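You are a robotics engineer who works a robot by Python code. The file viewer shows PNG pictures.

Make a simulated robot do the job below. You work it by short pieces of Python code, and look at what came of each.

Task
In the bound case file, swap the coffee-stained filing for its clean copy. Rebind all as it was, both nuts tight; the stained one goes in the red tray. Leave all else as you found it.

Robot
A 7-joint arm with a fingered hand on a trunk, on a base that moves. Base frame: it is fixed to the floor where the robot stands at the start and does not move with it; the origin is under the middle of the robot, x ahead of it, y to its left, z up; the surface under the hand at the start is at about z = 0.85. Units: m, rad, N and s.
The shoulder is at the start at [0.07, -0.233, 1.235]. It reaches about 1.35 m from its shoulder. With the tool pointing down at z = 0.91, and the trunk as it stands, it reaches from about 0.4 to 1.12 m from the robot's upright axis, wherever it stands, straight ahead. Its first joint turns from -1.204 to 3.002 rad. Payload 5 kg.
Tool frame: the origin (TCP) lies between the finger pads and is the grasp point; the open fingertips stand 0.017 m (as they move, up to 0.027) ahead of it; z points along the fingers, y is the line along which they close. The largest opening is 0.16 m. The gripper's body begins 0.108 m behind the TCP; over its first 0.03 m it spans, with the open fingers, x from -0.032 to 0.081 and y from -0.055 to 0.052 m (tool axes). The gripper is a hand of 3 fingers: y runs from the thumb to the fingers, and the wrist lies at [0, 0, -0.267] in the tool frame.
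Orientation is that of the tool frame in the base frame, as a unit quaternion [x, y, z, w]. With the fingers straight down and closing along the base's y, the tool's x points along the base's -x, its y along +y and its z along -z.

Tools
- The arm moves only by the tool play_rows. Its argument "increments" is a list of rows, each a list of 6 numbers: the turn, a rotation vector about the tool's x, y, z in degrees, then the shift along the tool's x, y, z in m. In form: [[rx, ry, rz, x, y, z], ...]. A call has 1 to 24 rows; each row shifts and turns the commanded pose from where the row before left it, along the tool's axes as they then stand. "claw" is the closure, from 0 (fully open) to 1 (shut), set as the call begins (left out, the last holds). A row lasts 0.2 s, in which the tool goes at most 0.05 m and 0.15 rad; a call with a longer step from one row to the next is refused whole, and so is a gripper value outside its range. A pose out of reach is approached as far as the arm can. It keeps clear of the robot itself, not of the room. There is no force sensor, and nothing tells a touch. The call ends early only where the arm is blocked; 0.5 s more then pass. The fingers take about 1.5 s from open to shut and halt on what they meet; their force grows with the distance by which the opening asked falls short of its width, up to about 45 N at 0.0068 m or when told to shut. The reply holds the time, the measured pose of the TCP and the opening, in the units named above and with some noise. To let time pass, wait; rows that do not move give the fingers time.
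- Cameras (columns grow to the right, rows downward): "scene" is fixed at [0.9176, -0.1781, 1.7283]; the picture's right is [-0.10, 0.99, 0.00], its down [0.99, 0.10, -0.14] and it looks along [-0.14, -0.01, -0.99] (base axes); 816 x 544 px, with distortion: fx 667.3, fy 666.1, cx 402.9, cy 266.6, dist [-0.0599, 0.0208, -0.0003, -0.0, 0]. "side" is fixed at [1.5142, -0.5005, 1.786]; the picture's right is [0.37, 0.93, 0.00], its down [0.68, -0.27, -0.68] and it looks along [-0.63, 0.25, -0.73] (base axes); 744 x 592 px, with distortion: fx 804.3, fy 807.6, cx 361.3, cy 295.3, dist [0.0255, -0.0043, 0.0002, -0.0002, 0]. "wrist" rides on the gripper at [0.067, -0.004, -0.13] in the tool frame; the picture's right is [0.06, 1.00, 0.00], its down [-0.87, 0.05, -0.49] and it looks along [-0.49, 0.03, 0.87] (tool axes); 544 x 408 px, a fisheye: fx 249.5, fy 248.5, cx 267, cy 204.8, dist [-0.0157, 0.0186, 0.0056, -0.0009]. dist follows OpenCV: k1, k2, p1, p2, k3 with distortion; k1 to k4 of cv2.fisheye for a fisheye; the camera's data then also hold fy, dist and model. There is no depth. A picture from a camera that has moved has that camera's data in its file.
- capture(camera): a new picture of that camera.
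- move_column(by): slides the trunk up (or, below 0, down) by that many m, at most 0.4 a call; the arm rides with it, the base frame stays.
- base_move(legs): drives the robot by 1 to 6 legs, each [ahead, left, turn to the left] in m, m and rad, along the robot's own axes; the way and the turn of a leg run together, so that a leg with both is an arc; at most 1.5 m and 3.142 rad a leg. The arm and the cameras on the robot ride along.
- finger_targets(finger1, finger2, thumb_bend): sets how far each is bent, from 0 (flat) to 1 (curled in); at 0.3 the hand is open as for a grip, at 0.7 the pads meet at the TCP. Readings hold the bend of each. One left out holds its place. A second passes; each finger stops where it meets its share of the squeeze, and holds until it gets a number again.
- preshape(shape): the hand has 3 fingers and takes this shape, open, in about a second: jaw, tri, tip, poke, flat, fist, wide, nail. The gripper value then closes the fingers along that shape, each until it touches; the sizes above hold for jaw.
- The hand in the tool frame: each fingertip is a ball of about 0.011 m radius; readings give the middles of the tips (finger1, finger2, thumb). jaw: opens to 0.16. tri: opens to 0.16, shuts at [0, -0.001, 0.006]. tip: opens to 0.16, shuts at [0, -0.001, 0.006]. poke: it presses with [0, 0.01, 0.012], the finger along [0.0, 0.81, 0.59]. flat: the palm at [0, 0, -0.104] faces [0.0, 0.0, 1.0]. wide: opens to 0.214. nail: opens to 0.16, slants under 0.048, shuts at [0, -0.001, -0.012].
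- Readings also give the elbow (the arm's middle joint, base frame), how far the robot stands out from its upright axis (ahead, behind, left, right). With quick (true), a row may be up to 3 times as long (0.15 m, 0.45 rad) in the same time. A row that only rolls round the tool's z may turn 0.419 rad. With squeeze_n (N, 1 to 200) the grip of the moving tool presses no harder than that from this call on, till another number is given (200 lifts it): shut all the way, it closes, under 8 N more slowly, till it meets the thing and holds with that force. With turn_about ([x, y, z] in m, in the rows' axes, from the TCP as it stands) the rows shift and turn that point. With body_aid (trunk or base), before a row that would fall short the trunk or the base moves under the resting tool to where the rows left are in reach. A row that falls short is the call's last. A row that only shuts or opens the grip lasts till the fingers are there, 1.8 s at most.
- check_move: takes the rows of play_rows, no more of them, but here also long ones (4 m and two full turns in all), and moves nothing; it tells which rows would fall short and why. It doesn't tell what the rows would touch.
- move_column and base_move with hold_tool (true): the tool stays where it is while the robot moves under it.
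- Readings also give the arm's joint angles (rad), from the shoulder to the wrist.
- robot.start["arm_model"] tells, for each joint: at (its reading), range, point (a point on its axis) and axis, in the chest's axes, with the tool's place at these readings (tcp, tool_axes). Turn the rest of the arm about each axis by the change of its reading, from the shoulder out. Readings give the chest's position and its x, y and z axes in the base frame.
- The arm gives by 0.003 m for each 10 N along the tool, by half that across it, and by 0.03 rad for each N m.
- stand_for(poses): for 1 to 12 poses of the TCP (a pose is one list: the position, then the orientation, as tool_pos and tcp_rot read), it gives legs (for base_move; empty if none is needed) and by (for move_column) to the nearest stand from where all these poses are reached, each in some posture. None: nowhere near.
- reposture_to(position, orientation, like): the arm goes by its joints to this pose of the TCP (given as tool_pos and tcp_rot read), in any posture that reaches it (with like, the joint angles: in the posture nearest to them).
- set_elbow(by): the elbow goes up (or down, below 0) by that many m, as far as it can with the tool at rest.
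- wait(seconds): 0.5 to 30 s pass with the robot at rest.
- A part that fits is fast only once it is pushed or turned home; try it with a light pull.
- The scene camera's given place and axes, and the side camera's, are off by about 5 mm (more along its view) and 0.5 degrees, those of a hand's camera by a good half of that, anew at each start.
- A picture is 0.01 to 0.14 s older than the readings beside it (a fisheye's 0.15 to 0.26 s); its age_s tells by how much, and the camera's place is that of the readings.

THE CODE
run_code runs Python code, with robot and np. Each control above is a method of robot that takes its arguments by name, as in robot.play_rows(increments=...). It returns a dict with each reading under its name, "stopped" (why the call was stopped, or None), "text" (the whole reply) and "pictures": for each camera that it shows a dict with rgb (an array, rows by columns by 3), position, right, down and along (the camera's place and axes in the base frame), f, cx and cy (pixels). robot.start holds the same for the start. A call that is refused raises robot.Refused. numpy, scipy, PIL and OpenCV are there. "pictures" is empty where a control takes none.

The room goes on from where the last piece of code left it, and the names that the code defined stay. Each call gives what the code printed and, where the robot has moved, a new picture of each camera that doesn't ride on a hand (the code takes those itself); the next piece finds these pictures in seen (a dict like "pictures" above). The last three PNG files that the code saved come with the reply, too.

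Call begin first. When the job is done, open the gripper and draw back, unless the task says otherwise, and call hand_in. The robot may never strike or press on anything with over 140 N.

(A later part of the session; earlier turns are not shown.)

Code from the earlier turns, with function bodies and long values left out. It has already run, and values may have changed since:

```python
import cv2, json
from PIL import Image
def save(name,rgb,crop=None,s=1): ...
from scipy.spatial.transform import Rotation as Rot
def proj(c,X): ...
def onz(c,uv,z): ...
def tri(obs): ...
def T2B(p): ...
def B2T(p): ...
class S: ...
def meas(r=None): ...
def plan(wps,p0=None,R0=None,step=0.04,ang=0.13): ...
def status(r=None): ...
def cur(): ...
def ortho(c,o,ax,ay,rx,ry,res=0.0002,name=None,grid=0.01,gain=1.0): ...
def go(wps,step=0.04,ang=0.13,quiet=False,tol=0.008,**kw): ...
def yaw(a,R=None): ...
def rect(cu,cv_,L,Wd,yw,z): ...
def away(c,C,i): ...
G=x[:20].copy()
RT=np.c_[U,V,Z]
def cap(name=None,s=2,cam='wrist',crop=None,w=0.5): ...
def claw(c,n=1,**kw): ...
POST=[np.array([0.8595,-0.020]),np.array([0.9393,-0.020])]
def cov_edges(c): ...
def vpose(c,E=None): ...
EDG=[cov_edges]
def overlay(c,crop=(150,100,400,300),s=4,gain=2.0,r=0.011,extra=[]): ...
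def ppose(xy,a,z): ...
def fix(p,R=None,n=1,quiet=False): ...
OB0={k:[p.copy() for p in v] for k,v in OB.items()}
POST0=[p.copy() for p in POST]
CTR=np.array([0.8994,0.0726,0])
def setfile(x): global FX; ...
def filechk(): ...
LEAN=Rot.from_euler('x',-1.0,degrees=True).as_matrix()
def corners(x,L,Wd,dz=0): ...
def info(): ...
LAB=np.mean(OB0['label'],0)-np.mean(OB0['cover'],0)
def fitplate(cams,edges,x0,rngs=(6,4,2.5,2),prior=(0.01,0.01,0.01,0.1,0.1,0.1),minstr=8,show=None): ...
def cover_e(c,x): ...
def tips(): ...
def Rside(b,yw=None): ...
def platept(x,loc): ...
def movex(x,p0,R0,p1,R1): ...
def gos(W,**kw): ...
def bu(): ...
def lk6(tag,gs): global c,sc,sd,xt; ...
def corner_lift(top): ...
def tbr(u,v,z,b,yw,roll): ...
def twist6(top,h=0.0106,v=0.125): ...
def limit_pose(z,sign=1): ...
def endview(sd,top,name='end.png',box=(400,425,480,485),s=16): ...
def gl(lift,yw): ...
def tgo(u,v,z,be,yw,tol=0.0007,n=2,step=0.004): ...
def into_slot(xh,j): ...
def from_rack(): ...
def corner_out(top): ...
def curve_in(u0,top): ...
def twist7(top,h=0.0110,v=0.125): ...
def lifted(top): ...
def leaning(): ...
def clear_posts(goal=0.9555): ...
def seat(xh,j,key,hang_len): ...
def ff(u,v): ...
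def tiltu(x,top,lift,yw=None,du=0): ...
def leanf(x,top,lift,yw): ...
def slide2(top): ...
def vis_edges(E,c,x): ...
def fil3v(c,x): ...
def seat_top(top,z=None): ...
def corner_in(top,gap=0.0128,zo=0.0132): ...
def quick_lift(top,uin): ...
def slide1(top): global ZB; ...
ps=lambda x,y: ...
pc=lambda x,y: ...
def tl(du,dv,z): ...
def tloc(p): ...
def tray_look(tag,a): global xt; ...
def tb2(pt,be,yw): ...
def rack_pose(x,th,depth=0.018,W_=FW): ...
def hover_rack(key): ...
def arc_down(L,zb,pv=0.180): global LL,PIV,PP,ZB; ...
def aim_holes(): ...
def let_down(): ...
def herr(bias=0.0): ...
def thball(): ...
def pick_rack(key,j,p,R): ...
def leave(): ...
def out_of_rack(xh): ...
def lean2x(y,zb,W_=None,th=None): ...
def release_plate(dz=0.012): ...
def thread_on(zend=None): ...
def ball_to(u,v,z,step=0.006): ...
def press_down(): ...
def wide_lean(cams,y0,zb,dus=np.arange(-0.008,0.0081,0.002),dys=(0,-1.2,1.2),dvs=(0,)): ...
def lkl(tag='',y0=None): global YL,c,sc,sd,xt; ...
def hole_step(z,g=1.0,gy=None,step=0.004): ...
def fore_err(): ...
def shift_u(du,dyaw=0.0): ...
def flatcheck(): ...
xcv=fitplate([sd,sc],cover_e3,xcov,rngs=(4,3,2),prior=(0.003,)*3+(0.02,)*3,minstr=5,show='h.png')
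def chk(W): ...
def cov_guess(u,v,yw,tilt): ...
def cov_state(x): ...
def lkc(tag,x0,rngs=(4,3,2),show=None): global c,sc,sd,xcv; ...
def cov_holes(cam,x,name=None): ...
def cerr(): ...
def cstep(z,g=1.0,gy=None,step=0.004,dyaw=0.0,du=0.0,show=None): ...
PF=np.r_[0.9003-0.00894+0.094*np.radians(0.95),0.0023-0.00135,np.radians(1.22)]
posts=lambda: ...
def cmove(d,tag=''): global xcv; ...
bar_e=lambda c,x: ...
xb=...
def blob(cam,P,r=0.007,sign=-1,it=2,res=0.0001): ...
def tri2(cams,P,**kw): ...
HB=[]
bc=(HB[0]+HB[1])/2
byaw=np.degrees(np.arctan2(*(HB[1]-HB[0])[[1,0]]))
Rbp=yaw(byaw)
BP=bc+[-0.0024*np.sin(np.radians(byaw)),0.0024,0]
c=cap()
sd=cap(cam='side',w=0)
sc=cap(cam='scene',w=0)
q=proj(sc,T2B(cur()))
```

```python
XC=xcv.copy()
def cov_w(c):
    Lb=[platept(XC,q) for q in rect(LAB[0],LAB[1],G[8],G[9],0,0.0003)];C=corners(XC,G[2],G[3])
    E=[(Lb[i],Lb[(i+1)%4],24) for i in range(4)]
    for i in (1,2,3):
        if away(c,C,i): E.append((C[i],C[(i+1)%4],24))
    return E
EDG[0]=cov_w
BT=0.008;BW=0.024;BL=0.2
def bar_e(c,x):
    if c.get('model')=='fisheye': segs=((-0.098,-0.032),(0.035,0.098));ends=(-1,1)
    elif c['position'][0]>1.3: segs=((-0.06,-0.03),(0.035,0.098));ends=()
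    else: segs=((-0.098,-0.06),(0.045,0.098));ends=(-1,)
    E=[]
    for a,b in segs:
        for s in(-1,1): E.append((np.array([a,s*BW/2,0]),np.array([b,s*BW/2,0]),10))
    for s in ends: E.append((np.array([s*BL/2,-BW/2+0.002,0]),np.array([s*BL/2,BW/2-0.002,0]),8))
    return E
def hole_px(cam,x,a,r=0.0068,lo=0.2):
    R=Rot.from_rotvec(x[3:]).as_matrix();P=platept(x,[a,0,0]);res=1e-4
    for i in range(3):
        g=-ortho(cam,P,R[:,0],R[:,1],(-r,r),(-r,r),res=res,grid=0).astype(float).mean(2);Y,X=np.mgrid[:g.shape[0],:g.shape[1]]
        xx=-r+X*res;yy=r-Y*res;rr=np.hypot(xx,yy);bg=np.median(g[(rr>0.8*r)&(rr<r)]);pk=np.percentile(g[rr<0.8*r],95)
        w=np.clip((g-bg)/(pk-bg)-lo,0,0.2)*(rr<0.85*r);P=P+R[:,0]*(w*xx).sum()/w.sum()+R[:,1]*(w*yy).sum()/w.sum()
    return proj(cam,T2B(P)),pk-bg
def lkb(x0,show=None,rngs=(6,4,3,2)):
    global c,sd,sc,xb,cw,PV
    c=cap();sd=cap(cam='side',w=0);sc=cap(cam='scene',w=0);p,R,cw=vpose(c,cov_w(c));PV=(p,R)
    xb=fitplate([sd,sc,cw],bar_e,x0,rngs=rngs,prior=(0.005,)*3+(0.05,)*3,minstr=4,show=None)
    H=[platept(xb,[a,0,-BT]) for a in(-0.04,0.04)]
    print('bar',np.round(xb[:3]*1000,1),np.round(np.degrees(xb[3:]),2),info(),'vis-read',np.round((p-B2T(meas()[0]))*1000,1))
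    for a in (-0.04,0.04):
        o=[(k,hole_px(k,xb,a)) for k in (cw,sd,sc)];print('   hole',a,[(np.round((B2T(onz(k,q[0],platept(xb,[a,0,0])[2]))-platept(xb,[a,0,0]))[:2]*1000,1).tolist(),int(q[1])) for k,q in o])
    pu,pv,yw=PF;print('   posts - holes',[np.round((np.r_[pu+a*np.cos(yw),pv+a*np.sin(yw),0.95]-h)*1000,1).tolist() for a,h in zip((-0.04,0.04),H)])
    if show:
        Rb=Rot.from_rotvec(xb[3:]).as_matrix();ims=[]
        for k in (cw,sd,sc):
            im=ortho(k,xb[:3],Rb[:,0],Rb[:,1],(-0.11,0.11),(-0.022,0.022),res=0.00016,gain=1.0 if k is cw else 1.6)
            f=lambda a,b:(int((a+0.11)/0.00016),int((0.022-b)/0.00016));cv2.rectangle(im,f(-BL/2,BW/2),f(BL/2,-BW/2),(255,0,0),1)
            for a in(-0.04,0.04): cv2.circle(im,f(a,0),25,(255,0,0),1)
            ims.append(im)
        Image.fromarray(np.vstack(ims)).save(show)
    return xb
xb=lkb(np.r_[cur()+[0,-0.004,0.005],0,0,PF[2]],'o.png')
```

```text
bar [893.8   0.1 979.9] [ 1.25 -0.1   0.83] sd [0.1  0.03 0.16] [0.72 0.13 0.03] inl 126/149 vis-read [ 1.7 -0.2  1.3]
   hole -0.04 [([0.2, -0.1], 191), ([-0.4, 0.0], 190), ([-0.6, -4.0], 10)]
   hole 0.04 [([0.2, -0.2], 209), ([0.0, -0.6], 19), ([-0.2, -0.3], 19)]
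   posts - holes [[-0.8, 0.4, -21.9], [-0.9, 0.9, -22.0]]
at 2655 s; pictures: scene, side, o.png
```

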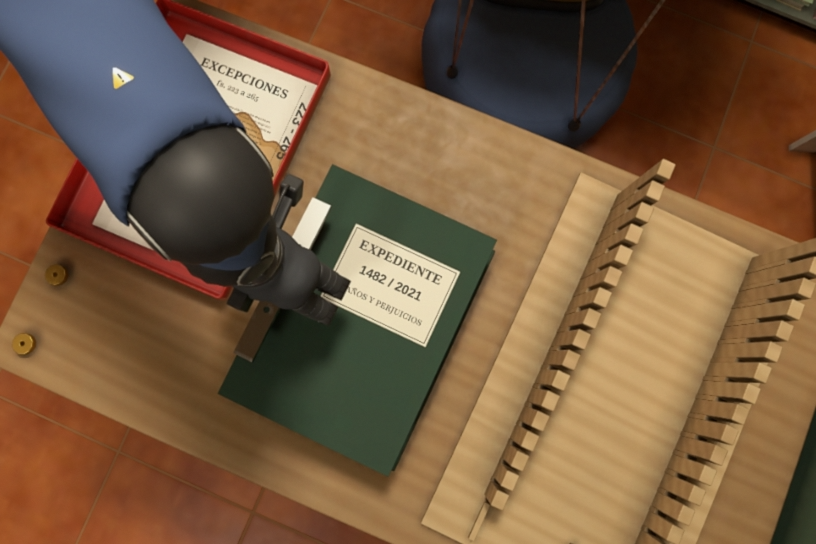

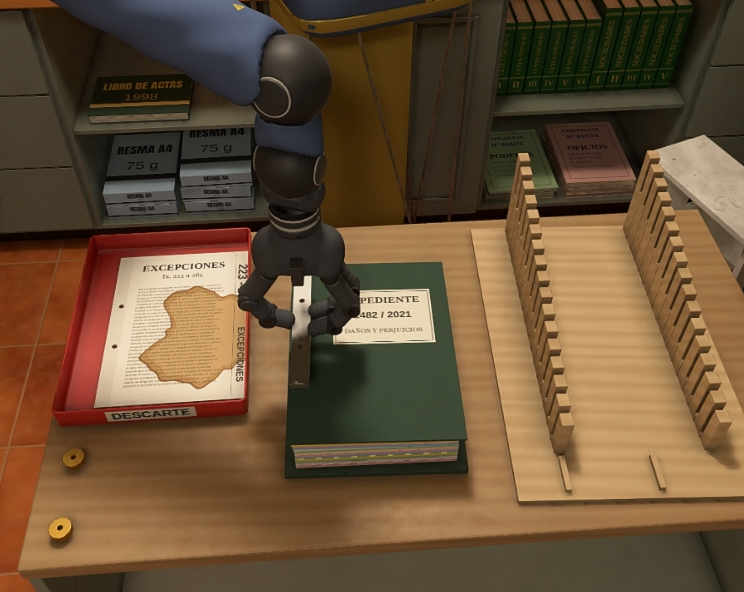

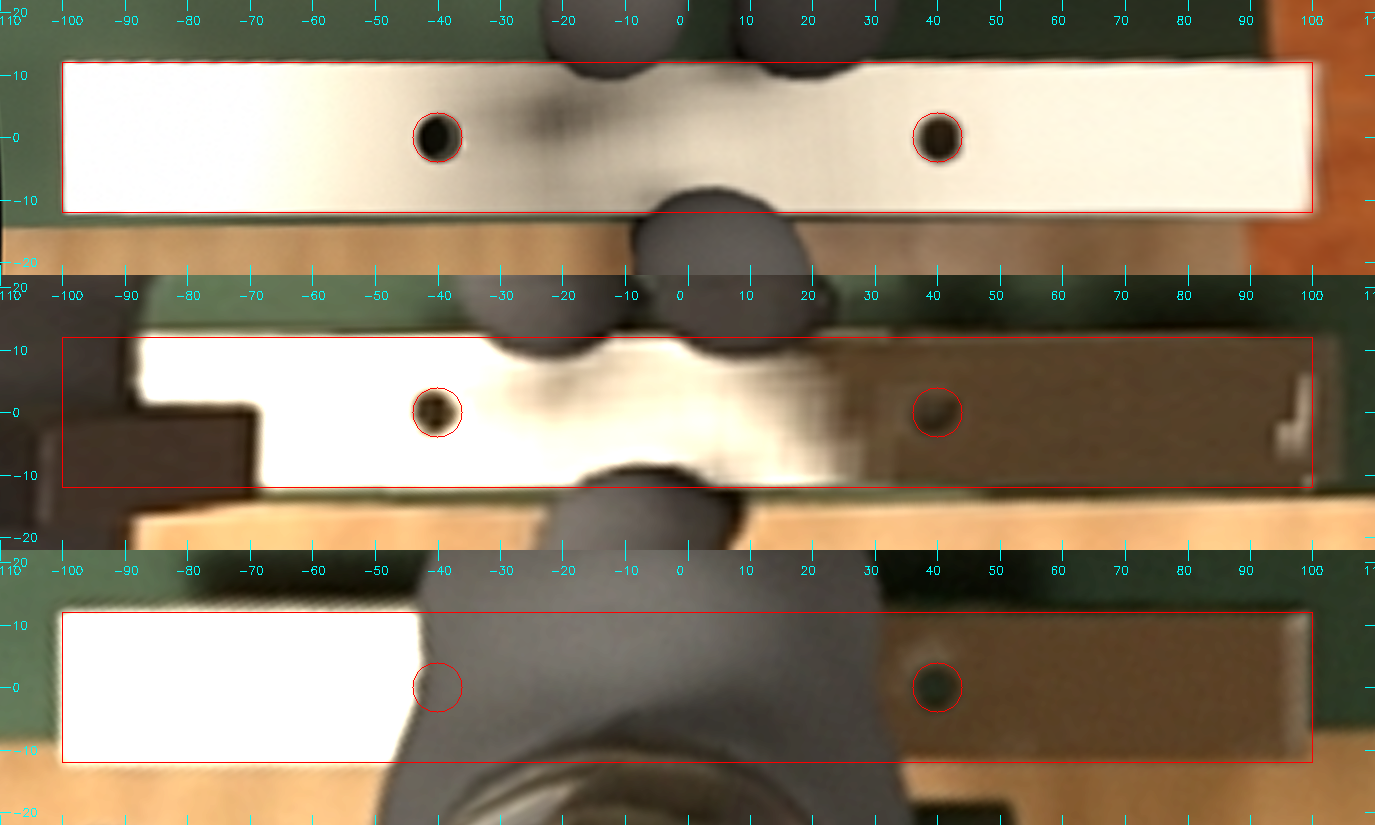

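```python
def berr():
    pu,pv,yw=PF;h=platept(xb,[0,0,-BT]);R=Rot.from_rotvec(xb[3:]).as_matrix();return np.r_[pu-h[0],pv-h[1],yw-np.arctan2(R[1,0],R[0,0])],h
def bstep(z,g=0.8,show=None,step=0.003):
    global xb
    e,h=berr();Q=Rot.from_rotvec([0,0,g*e[2]]).as_matrix();p0,R0=cur(),S.R.copy()
    go([(h+Q@(cur()-h)+np.r_[g*e[0],g*e[1],z-h[2]],RT@Q@RT.T@S.R)],step=step,quiet=True)
    xb=lkb(movex(xb,p0,R0,cur(),S.R),show,rngs=(4,3,2));return berr()
for z in (0.962,0.956,0.953): e,h=bstep(z)
for i in range(3):
    if max(abs(e[0]),abs(e[1])+0.04*abs(e[2]))<0.0005: break
    e,h=bstep(max(0.9525,h[2]-0.0002),0.6)
xb=lkb(xb,'o.png')
```

```text
bar [893.5   1.3 970.8] [ 0.45 -0.35  1.37] sd [0.11 0.03 0.17] [0.75 0.14 0.03] inl 121/140 vis-read [ 0.6 -1.3  2.7]
   hole -0.04 [([0.4, -0.1], 181), ([-0.5, 0.1], 196), ([-0.6, -4.0], 7)]
   hole 0.04 [([0.4, -0.2], 211), ([0.2, -0.3], 26), ([-0.2, -0.0], 32)]
   posts - holes [[-0.6, -0.3, -12.6], [-0.6, -0.5, -13.1]]
bar [892.4   0.2 963.1] [ 0.31 -0.47  1.32] sd [0.1  0.03 0.16] [0.78 0.13 0.03] inl 115/140 vis-read [ 0.8 -1.5  1.3]
   hole -0.04 [([0.4, -0.1], 159), ([-0.7, 0.1], 200), ([-0.2, -3.9], 6)]
   hole 0.04 [([0.4, -0.2], 196), ([-0.3, -0.2], 32), ([-0.1, 0.3], 31)]
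   posts - holes [[0.4, 0.8, -4.7], [0.4, 0.6, -5.4]]
bar [892.    0.9 961.3] [-0.55 -0.36  1.26] sd [0.11 0.03 0.17] [0.9  0.14 0.03] inl 126/149 vis-read [1.2 0.2 1.3]
   hole -0.04 [([0.3, -0.1], 167), ([-0.5, 0.2], 201), ([-1.0, -2.8], 7)]
   hole 0.04 [([0.0, -0.2], 225), ([0.0, -0.1], 26), ([-0.2, 0.1], 34)]
   posts - holes [[0.8, 0.1, -3.0], [0.8, 0.1, -3.5]]
bar [893.    1.2 961.2] [-0.56 -0.48  1.28] sd [0.11 0.03 0.17] [0.9  0.13 0.03] inl 122/149 vis-read [-0.5 -0.4  1.2]
   hole -0.04 [([0.4, -0.1], 168), ([-0.5, 0.2], 203), ([-0.5, -3.6], 6)]
   hole 0.04 [([0.2, -0.2], 208), ([0.3, 0.0], 27), ([-0.1, 0.4], 33)]
   posts - holes [[-0.1, -0.1, -2.8], [-0.1, -0.2, -3.5]]
bar [893.    1.2 961.2] [-0.54 -0.42  1.28] sd [0.11 0.03 0.17] [0.9  0.14 0.03] inl 119/149 vis-read [-0.5 -0.4  1.1]
   hole -0.04 [([0.3, -0.1], 179), ([-0.4, 0.2], 203), ([0.1, -3.8], 6)]
   hole 0.04 [([0.2, -0.2], 221), ([0.3, 0.0], 27), ([-0.2, 0.3], 33)]
   posts - holes [[-0.1, -0.2, -2.9], [-0.1, -0.2, -3.5]]
at 2661 s; pictures: scene, side, o.png
```

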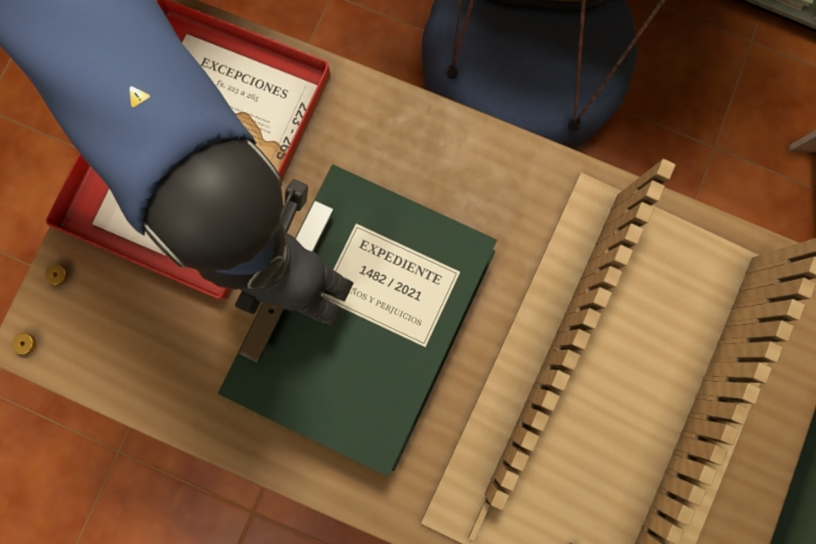

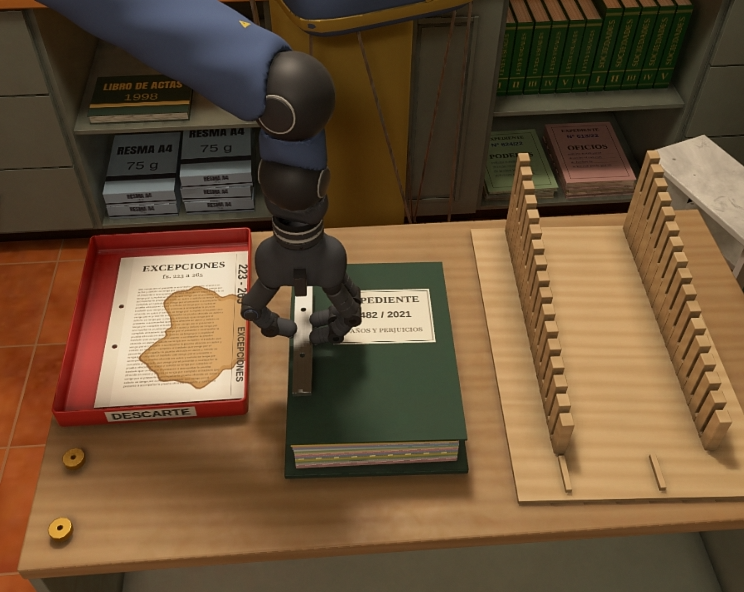

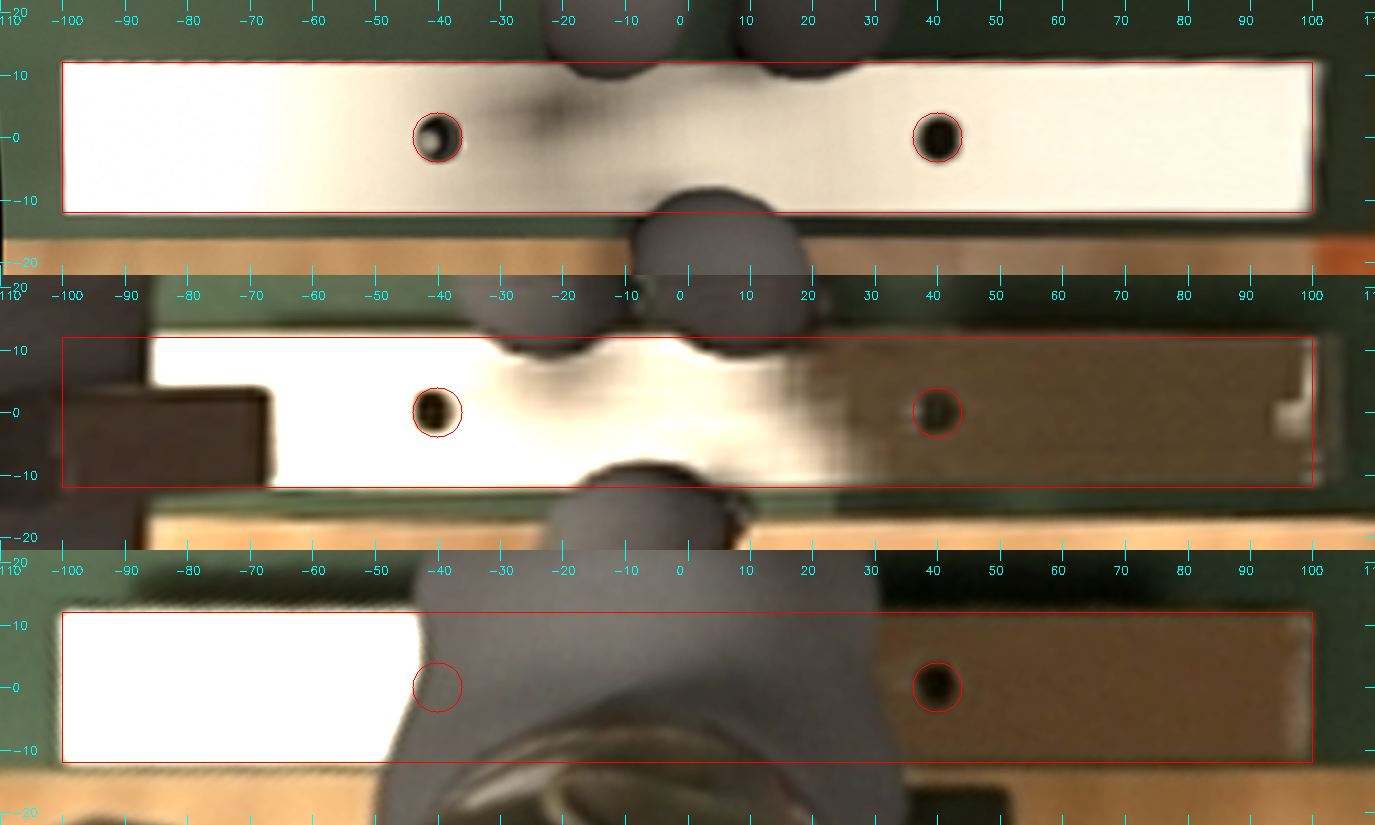

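```python
for z in (0.9495,0.946,0.942,0.938):
    e,h=bstep(z,0.5,step=0.002)
    if h[2]>z+0.0015: print('lagging');break
xb=lkb(xb,'o.png');status();print(tips())
```

```text
bar [893.6   1.1 957.9] [-0.44 -0.38  1.29] sd [0.11 0.03 0.17] [0.88 0.14 0.03] inl 123/150 vis-read [ 1.1 -0.7  1.4]
   hole -0.04 [([0.8, 0.0], 177), ([-0.4, 0.2], 201), ([0.6, -3.7], 6)]
   hole 0.04 [([0.1, -0.2], 225), ([-0.0, -0.2], 33), ([0.0, 0.4], 33)]
   posts - holes [[-0.7, 0.0, 0.4], [-0.7, -0.1, -0.1]]
bar [893.2   0.8 954.3] [-0.51 -0.4   1.28] sd [0.11 0.03 0.17] [0.91 0.14 0.03] inl 118/150 vis-read [ 0.9 -0.5  1.5]
   hole -0.04 [([0.4, 0.1], 146), ([-0.6, 0.3], 202), ([-0.8, -2.9], 6)]
   hole 0.04 [([0.1, -0.2], 215), ([-0.0, -0.1], 29), ([-0.2, 0.4], 33)]
   posts - holes [[-0.3, 0.2, 3.9], [-0.3, 0.2, 3.4]]
bar [892.9   0.8 949.7] [-0.55 -0.33  1.29] sd [0.11 0.03 0.17] [0.92 0.14 0.03] inl 117/140 vis-read [ 1.  -1.   1.3]
   hole -0.04 [([-0.1, 0.1], 136), ([-0.5, 0.4], 144), ([-1.2, -2.7], 7)]
   hole 0.04 [([0.0, -0.2], 157), ([-1.2, 0.1], 24), ([-0.5, 0.7], 20)]
   posts - holes [[-0.0, 0.2, 8.5], [-0.0, 0.1, 8.1]]
bar [893.3   0.9 945.5] [-0.43 -0.09  1.3 ] sd [0.1  0.03 0.16] [0.81 0.13 0.02] inl 132/150 vis-read [ 0.4 -1.2  1.4]
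   hole -0.04 [([-0.3, 0.2], 124), ([-0.1, 0.4], 163), ([0.1, -3.3], 7)]
   hole 0.04 [([-0.4, -0.2], 180), ([-0.7, 1.9], 10), ([-1.7, 1.2], 14)]
   posts - holes [[-0.4, 0.1, 12.5], [-0.4, 0.0, 12.4]]
bar [893.4   0.9 945.6] [-0.41 -0.09  1.3 ] sd [0.1  0.03 0.16] [0.81 0.13 0.03] inl 132/150 vis-read [ 0.5 -1.2  1.3]
   hole -0.04 [([-0.3, 0.2], 130), ([-0.0, 0.3], 163), ([0.0, -3.0], 8)]
   hole 0.04 [([-0.5, -0.2], 188), ([-0.6, 1.8], 10), ([-1.7, 1.1], 13)]
   posts - holes [[-0.5, 0.1, 12.5], [-0.5, 0.0, 12.4]]
t 2666.0 T [0.8934 0.0072 0.9399] err mm [ 1.4  1.4 -0.4] deg [ 0.04 -0.22 -0.14] gap 0.0098 q [1.843, 0.892, -2.082, 1.775, -1.246, 0.098, 1.199] stop None
[[14.9, 13.6, -10.6], [-15.5, 13.4, -11.1], [-0.2, -23.7, -11.7]]
at 2666 s; pictures: scene, side, o.png
```

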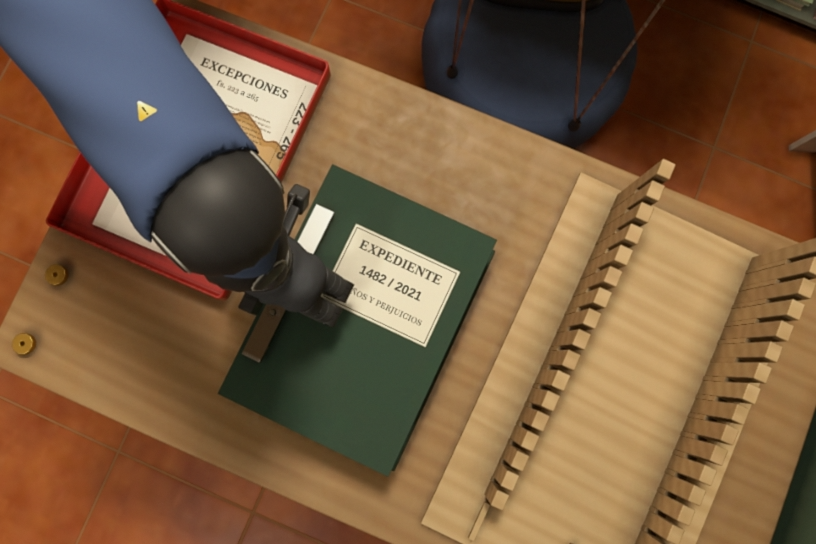

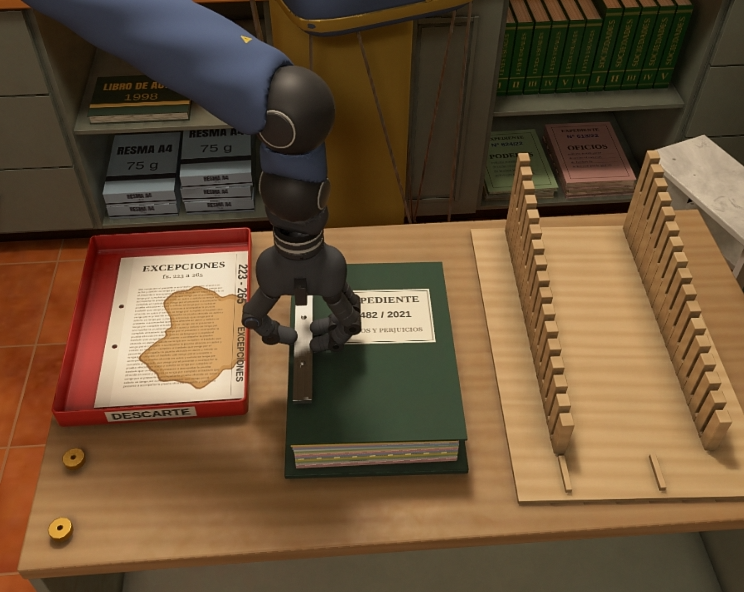

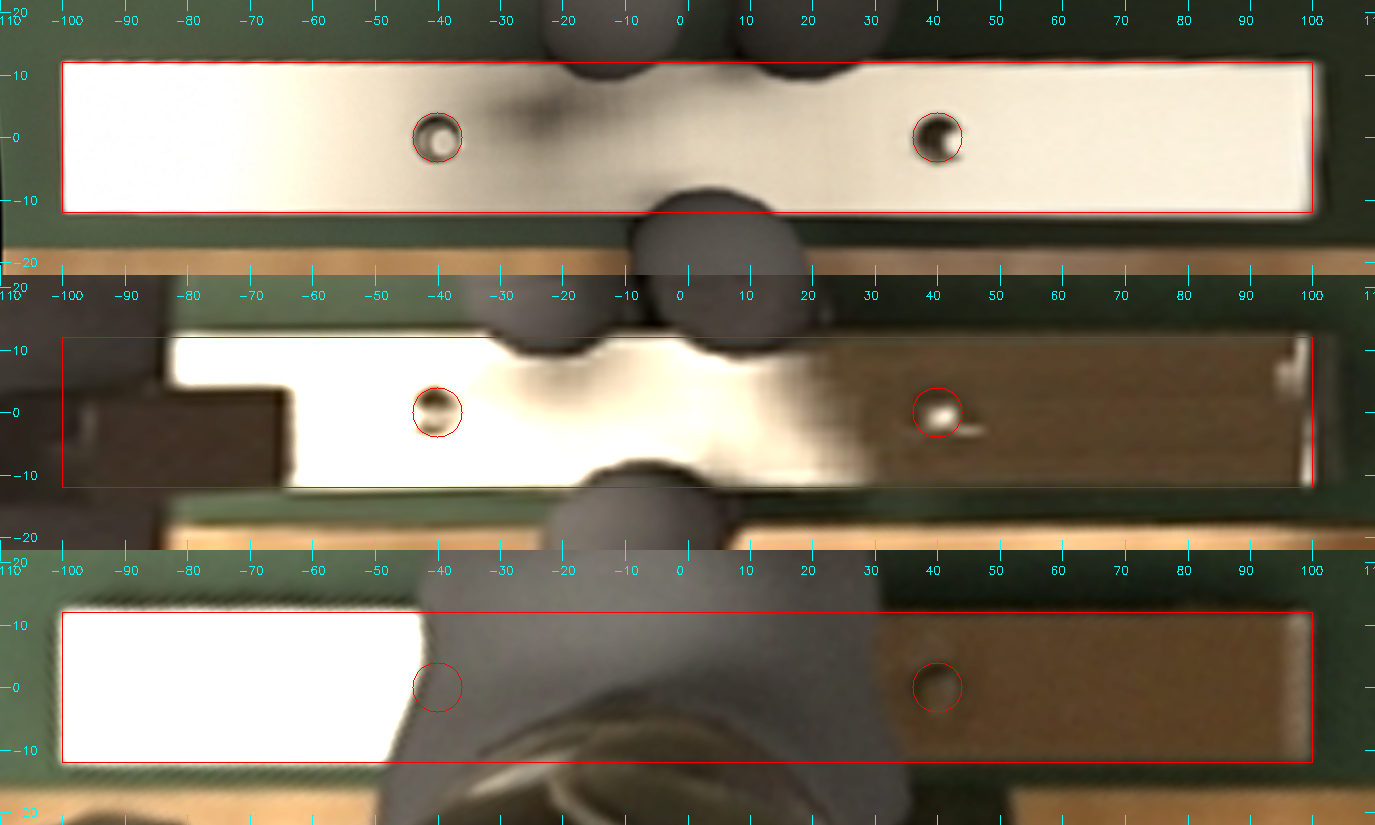

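```python
p0,R0=cur(),S.R.copy();go([(cur()+[-0.0002,-0.0005,-0.0042],None)],step=0.002,quiet=True);xb=lkb(movex(xb,p0,R0,cur(),S.R),rngs=(4,3,2));status()
claw(0.78,2);xb=lkb(xb,rngs=(4,3,2))
go([(cur()+[0,0,0.03],None)],step=0.008,quiet=True);xb=lkb(xb,'o.png',rngs=(4,3,2))
save('w.png',c['rgb'],None,2)
```

```text
bar [893.4   1.1 945.3] [-1.2   0.08  1.3 ] sd [0.1  0.03 0.16] [0.83 0.13 0.02] inl 140/150 vis-read [ 0.4 -1.2  1.3]
   hole -0.04 [([-0.3, 0.2], 128), ([-0.1, 0.4], 169), ([-1.4, -2.4], 7)]
   hole 0.04 [([-0.4, -0.2], 185), ([0.7, 0.5], 10), ([-1.0, 1.5], 12)]
   posts - holes [[-0.5, 0.1, 12.7], [-0.5, -0.0, 12.8]]
t 2667.2 T [0.8935 0.007  0.9393] err mm [1.7 1.7 3.2] deg [-0.09 -0.13  0.08] gap 0.0102 q [1.841, 0.892, -2.08, 1.773, -1.246, 0.096, 1.197] stop None
bar [893.6   1.  941.1] [-1.26  0.22  1.28] sd [0.1  0.03 0.17] [0.84 0.13 0.02] inl 141/150 vis-read [ 0.8 -1.1  1.2]
   hole -0.04 [([1.0, 0.4], 107), ([-1.3, 0.1], 164), ([0.8, -3.2], 5)]
   hole 0.04 [([0.1, -0.3], 191), ([2.0, -0.3], 12), ([-3.7, 1.2], 10)]
   posts - holes [[-0.7, 0.2, 16.8], [-0.7, 0.1, 17.1]]
bar [893.5   1.  941.1] [-1.78  0.02  1.32] sd [0.11 0.04 0.21] [0.92 0.17 0.03] inl 139/150 vis-read [ 1.5 -0.5  1.4]
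   hole -0.04 [([0.2, -0.1], 128), ([-1.6, -0.1], 182), ([-3.2, -1.7], 10)]
   hole 0.04 [([0.2, -0.3], 159), ([2.5, 3.1], 14), ([2.8, 2.5], 8)]
   posts - holes [[-0.6, 0.3, 16.9], [-0.6, 0.1, 16.9]]
at 2671 s; pictures: scene, side, o.png, w.png
```

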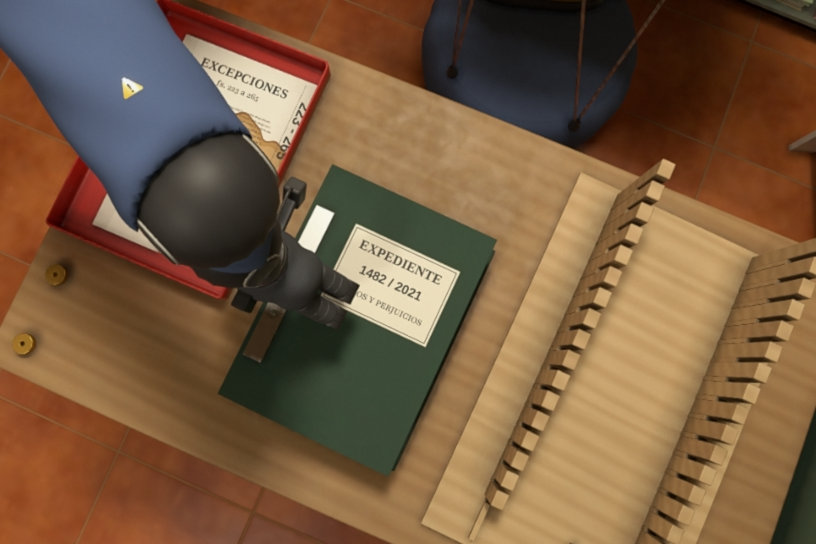

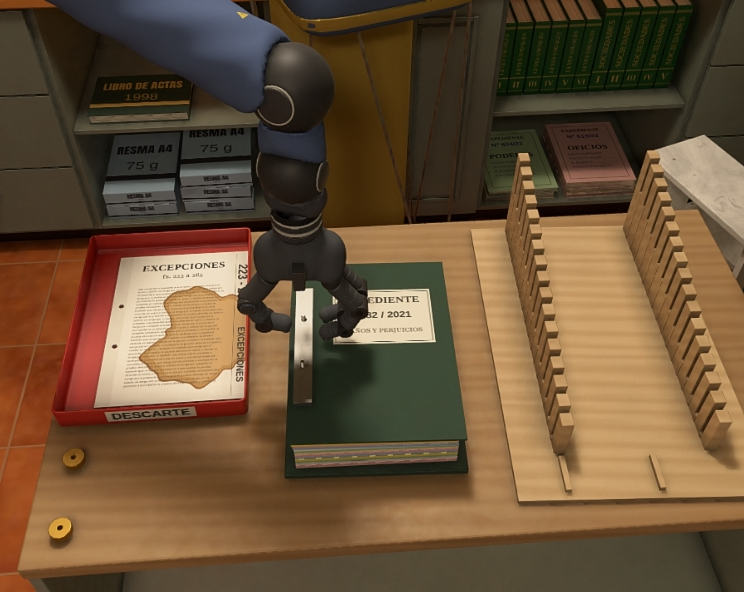

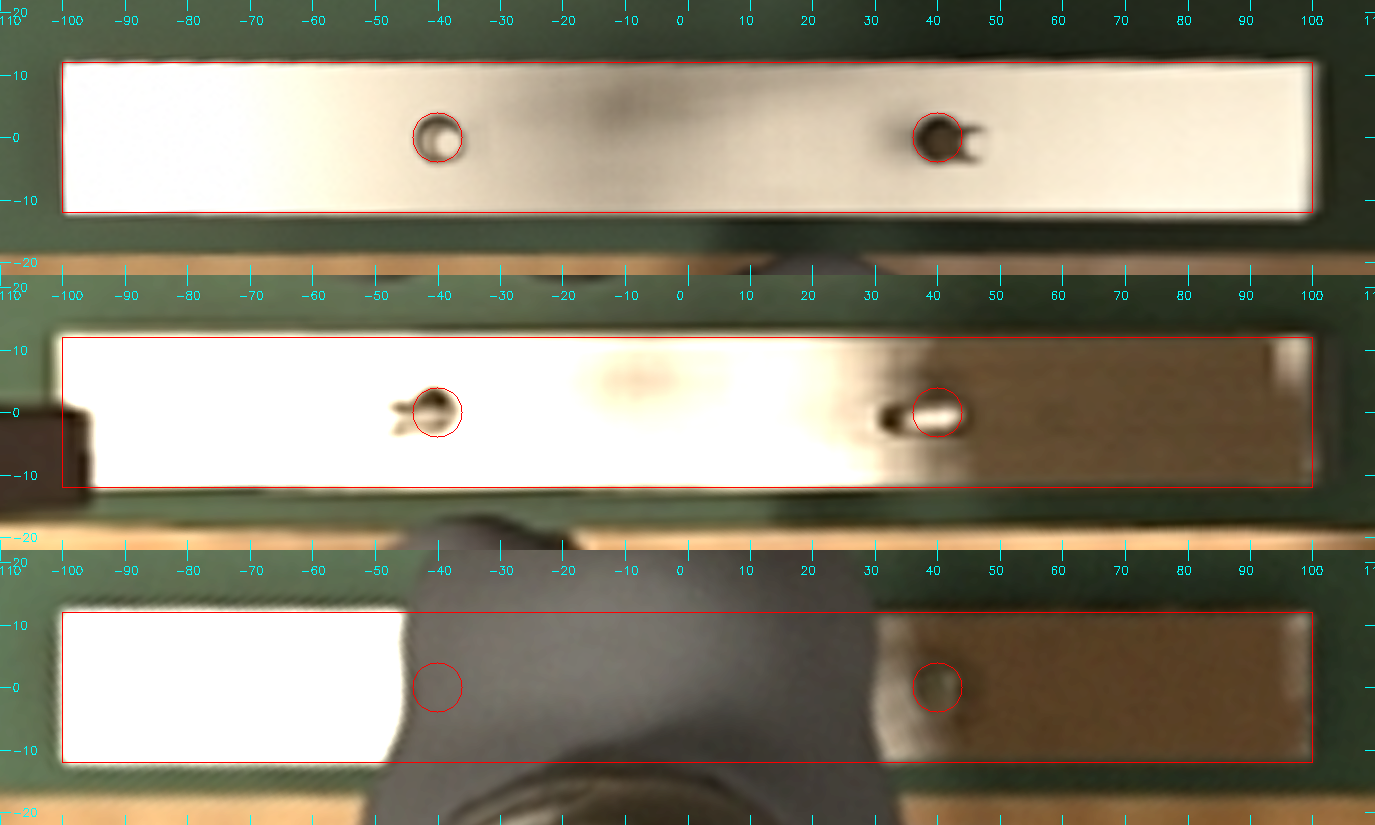

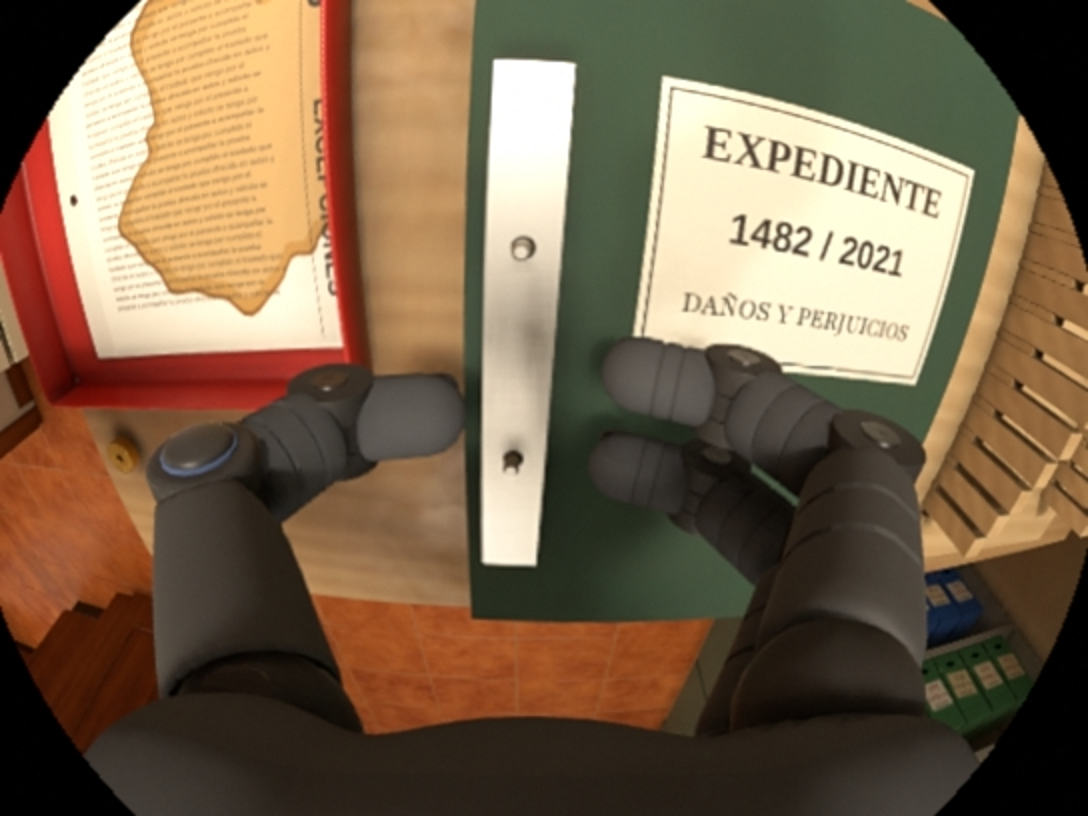

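```python
go([(cur()+[0,0,0.04],None)],step=0.02,quiet=True);S.last=robot.preshape(shape='tri');claw(0.75,2,squeeze_n=200);print(tips())
for k in (0,1):
    xy=np.r_[0.8929+(2*k-1)*0.04,0.0003+(2*k-1)*0.0009]
    p0=(np.r_[xy,0.99],yaw(0))
    for rng in (list(range(0,250,20))+[245,250,255,260],list(range(0,-100,-15))+[-95,-100,-105,-110,-115,-120]):
        rows,_=plan([(T2B(p0[0]),p0[1])]+[(T2B(np.r_[xy,0.961]),yaw(a)) for a in rng],step=0.5,ang=1.0);r=robot.check_move(increments=rows[:24]);print(k,len(rows),rng,r['text'][:420])
gos([(np.array([0.97,-0.15,1.04]),yaw(0))],step=0.03,quiet=True)
sd=cap(cam='side');sc=cap(cam='scene',w=0)
print(LEAN,robot.start['arm_model'])
```

```text
[[15.5, 29.2, 5.7], [-14.7, 29.2, 5.8], [-0.2, -30.9, 5.1]]
0 18 [0, 20, 40, 60, 80, 100, 120, 140, 160, 180, 200, 220, 240, 245, 250, 255, 260] would fall short: row 17, 18 (row 17: joint 3, 7 at its end (1 is at the shoulder); short by 0.001 m and 0.07 rad; another posture of the arm reaches the last pose; with body_aid the robot looks for a place from which the rows are in reach)
fingertips at the last pose, as now bent (base frame): [[0.83, -0.307, 0.955], [0.814, -0.333, 0.954], [0.77, -0.289, 0.955]]
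0 14 [0, -15, -30, -45, -60, -75, -90, -95, -100, -105, -110, -115, -120] would fall short: row 11, 12, 13, 14 (row 11: joint 5, 7 at its end (1 is at the shoulder); short by 0.002 m and 0.052 rad; another posture of the arm reaches the last pose; with body_aid the robot looks for a place from which the rows are in reach)
fingertips at the last pose, as now bent (base frame): [[0.827, -0.318, 0.955], [0.803, -0.337, 0.954], [0.778, -0.281, 0.955]]
1 18 [0, 20, 40, 60, 80, 100, 120, 140, 160, 180, 200, 220, 240, 245, 250, 255, 260] would fall short: row 16, 17, 18 (row 16: joint 3, 7 at its end (1 is at the shoulder); short by 0.001 m and 0.07 rad; another posture of the arm reaches the last pose; with body_aid the robot looks for a place from which the rows are in reach)
fingertips at the last pose, as now bent (base frame): [[0.905, -0.334, 0.955], [0.889, -0.36, 0.955], [0.846, -0.316, 0.956]]
1 14 [0, -15, -30, -45, -60, -75, -90, -95, -100, -105, -110, -115, -120] would fall short: row 13, 14 (row 13: joint 5, 7 at its end (1 is at the shoulder); short by 0.001 m and 0.07 rad; another posture of the arm reaches the last pose; with body_aid the robot looks for a place from which the rows are in reach)
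fingertips at the last pose, as now bent (base frame): [[0.902, -0.345, 0.955], [0.879, -0.364, 0.955], [0.853, -0.308, 0.956]]
[[ 1.     -0.      0.    ]
 [ 0.      0.9998  0.0175]
 [-0.     -0.0175  0.9998]] {'at': [2.13628, 0.75416, -1.91428, 1.98776, -1.46206, 0.38764, 1.18421], 'range': [[-1.15192, 2.96706], [-0.40143, 2.56563], [-2.56563, 2.56563], [0.03491, 2.51327], [-1.46608, 1.46608], [-2.00713, 2.00713], [-3.00197, 3.00197]], 'point': [[0.0648, -0.1402, 0.0014], [0.0648, -0.2281, 0.0018], [0.1682, -0.3432, 0.0685], [0.4368, -0.5859, 0.2264], [0.6446, -0.2153, 0.1968], [0.6782, -0.2294, 0.1099], [0.6786, -0.2298, 0.0549]], 'axis': [[0.0, -1.0, 0.0041], [0.5393, -0.0035, -0.8421], [0.6137, -0.6831, 0.3959], [-0.3137, 0.2492, 0.9162], [0.8546, -0.3466, 0.3868], [0.3774, 0.926, -0.0041], [0.0074, -0.0074, -0.9999]], 'slides': [False, False, False, False, False, False, False], 'tcp': [0.6802, -0.2314, -0.1568], 'tool_axes': [[-1.0, 0.0004, -0.0074], [0.0005, 1.0, -0.0074], [0.0074, -0.0074, -0.9999]]}
at 2677 s; pictures: scene, side
```

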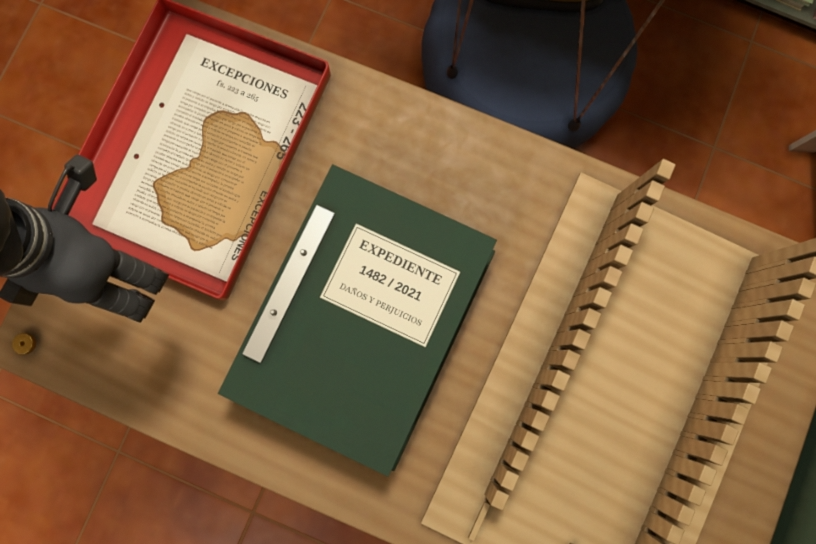

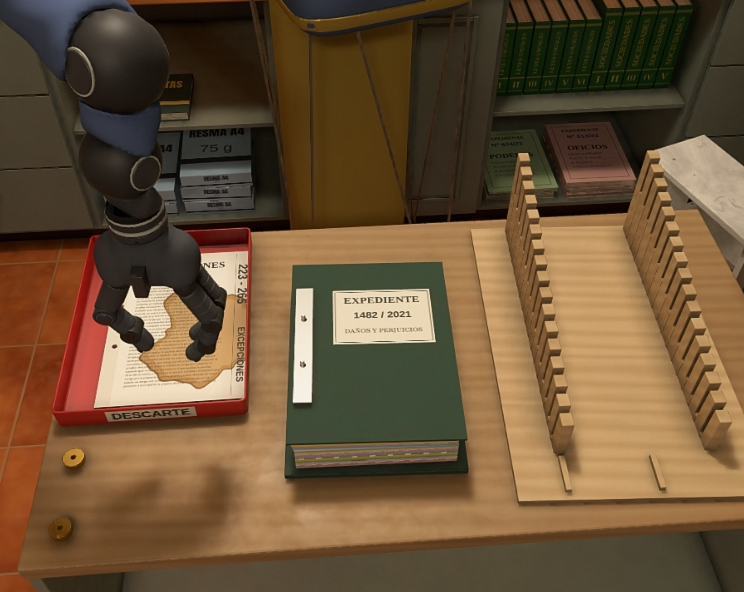

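```python
XC=fitplate([sd,sc],cover_e,XC,rngs=(3,2));print(np.round(XC[:3]*1000,1),np.round(np.degrees(XC[3:]),2),info())
def bar_all(c,x):
    C=rect(0,0,BL,BW,0,0);return [(C[i],C[(i+1)%4],24 if i%2==0 else 6) for i in range(4)]
XBAR=fitplate([sd,sc],bar_all,np.r_[xb[:3],0,0,xb[5]],rngs=(3,2),prior=(0.005,0.005,0.001,0.003,0.003,0.05));print(np.round(XBAR[:3]*1000,1),np.round(np.degrees(XBAR[3:]),2),info())
OBS_=dict(OB0),CTR.copy(),[p.copy() for p in POST0]
OB0['cover']=corners(XC,G[2],G[3]);OB0['label']=[platept(XC,q) for q in rect(LAB[0],LAB[1],G[8],G[9],0,0.0003)];OB0['bar']=corners(XBAR,BL,BW)
CTR=np.r_[XC[:2],0];POST0=[np.r_[0.8529,-0.0006],np.r_[0.9329,0.0012]];setfile(np.zeros(3));EDG[0]=cov_edges
print(filechk(),POST)
a=[ortho(k,np.r_[0.8929,0.0003,0.948],(1,0,0),(0,1,0),(-0.06,0.06),(-0.016,0.016),res=0.0001) for k in (sc,sd)]
Image.fromarray(np.vstack(a)).save('o.png')
NZ=0.8645
NP=[blob(sd,np.r_[1.120,-0.297,NZ],r=0.009)[:2],blob(sd,np.r_[1.020,-0.300,NZ],r=0.009)[:2]];print(NP,blob(sc,np.r_[1.120,-0.297,NZ],r=0.009))
gos([ppose(NP[0],0,0.99),ppose(NP[0],0,0.90)],step=0.025,quiet=True);fix(*ppose(NP[0],0,0.893),n=2,quiet=True);status()
c=cap();Image.fromarray(overlay(c,crop=(150,120,400,320),s=4,gain=1.2,extra=[np.r_[NP[0]+0.014*np.array([np.cos(a),np.sin(a)]),NZ] for a in np.linspace(0,6.28,40)]+[np.r_[NP[0],NZ]])).save('w.png')
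```

```text
[890.6  93.7 933.1] [-0.1 -0.1  1.3] sd [0.06 0.04 0.15] [0.09 0.07 0.03] inl 270/277
[893.2   1.1 940.9] [-0.06 -0.12  1.31] sd [0.11 0.05 0.22] [0.17 0.09 0.04] inl 126/126
[ 0.0058 -0.0103  0.1884] [array([ 0.8529, -0.0006]), array([0.9329, 0.0012])]
[array([ 1.12  , -0.2923]), array([ 1.0209, -0.2992])] [ 1.1201 -0.2921  0.8645]
t 2682.9 T [ 1.1191 -0.2938  0.8922] err mm [-0.9  0.3 -0.8] deg [ 0.02 -0.11 -0.14] gap 0.0397 q [1.719, 0.878, -2.227, 0.913, -1.178, 0.391, 0.452] stop None
at 2683 s; pictures: scene, side, o.png, w.png
```

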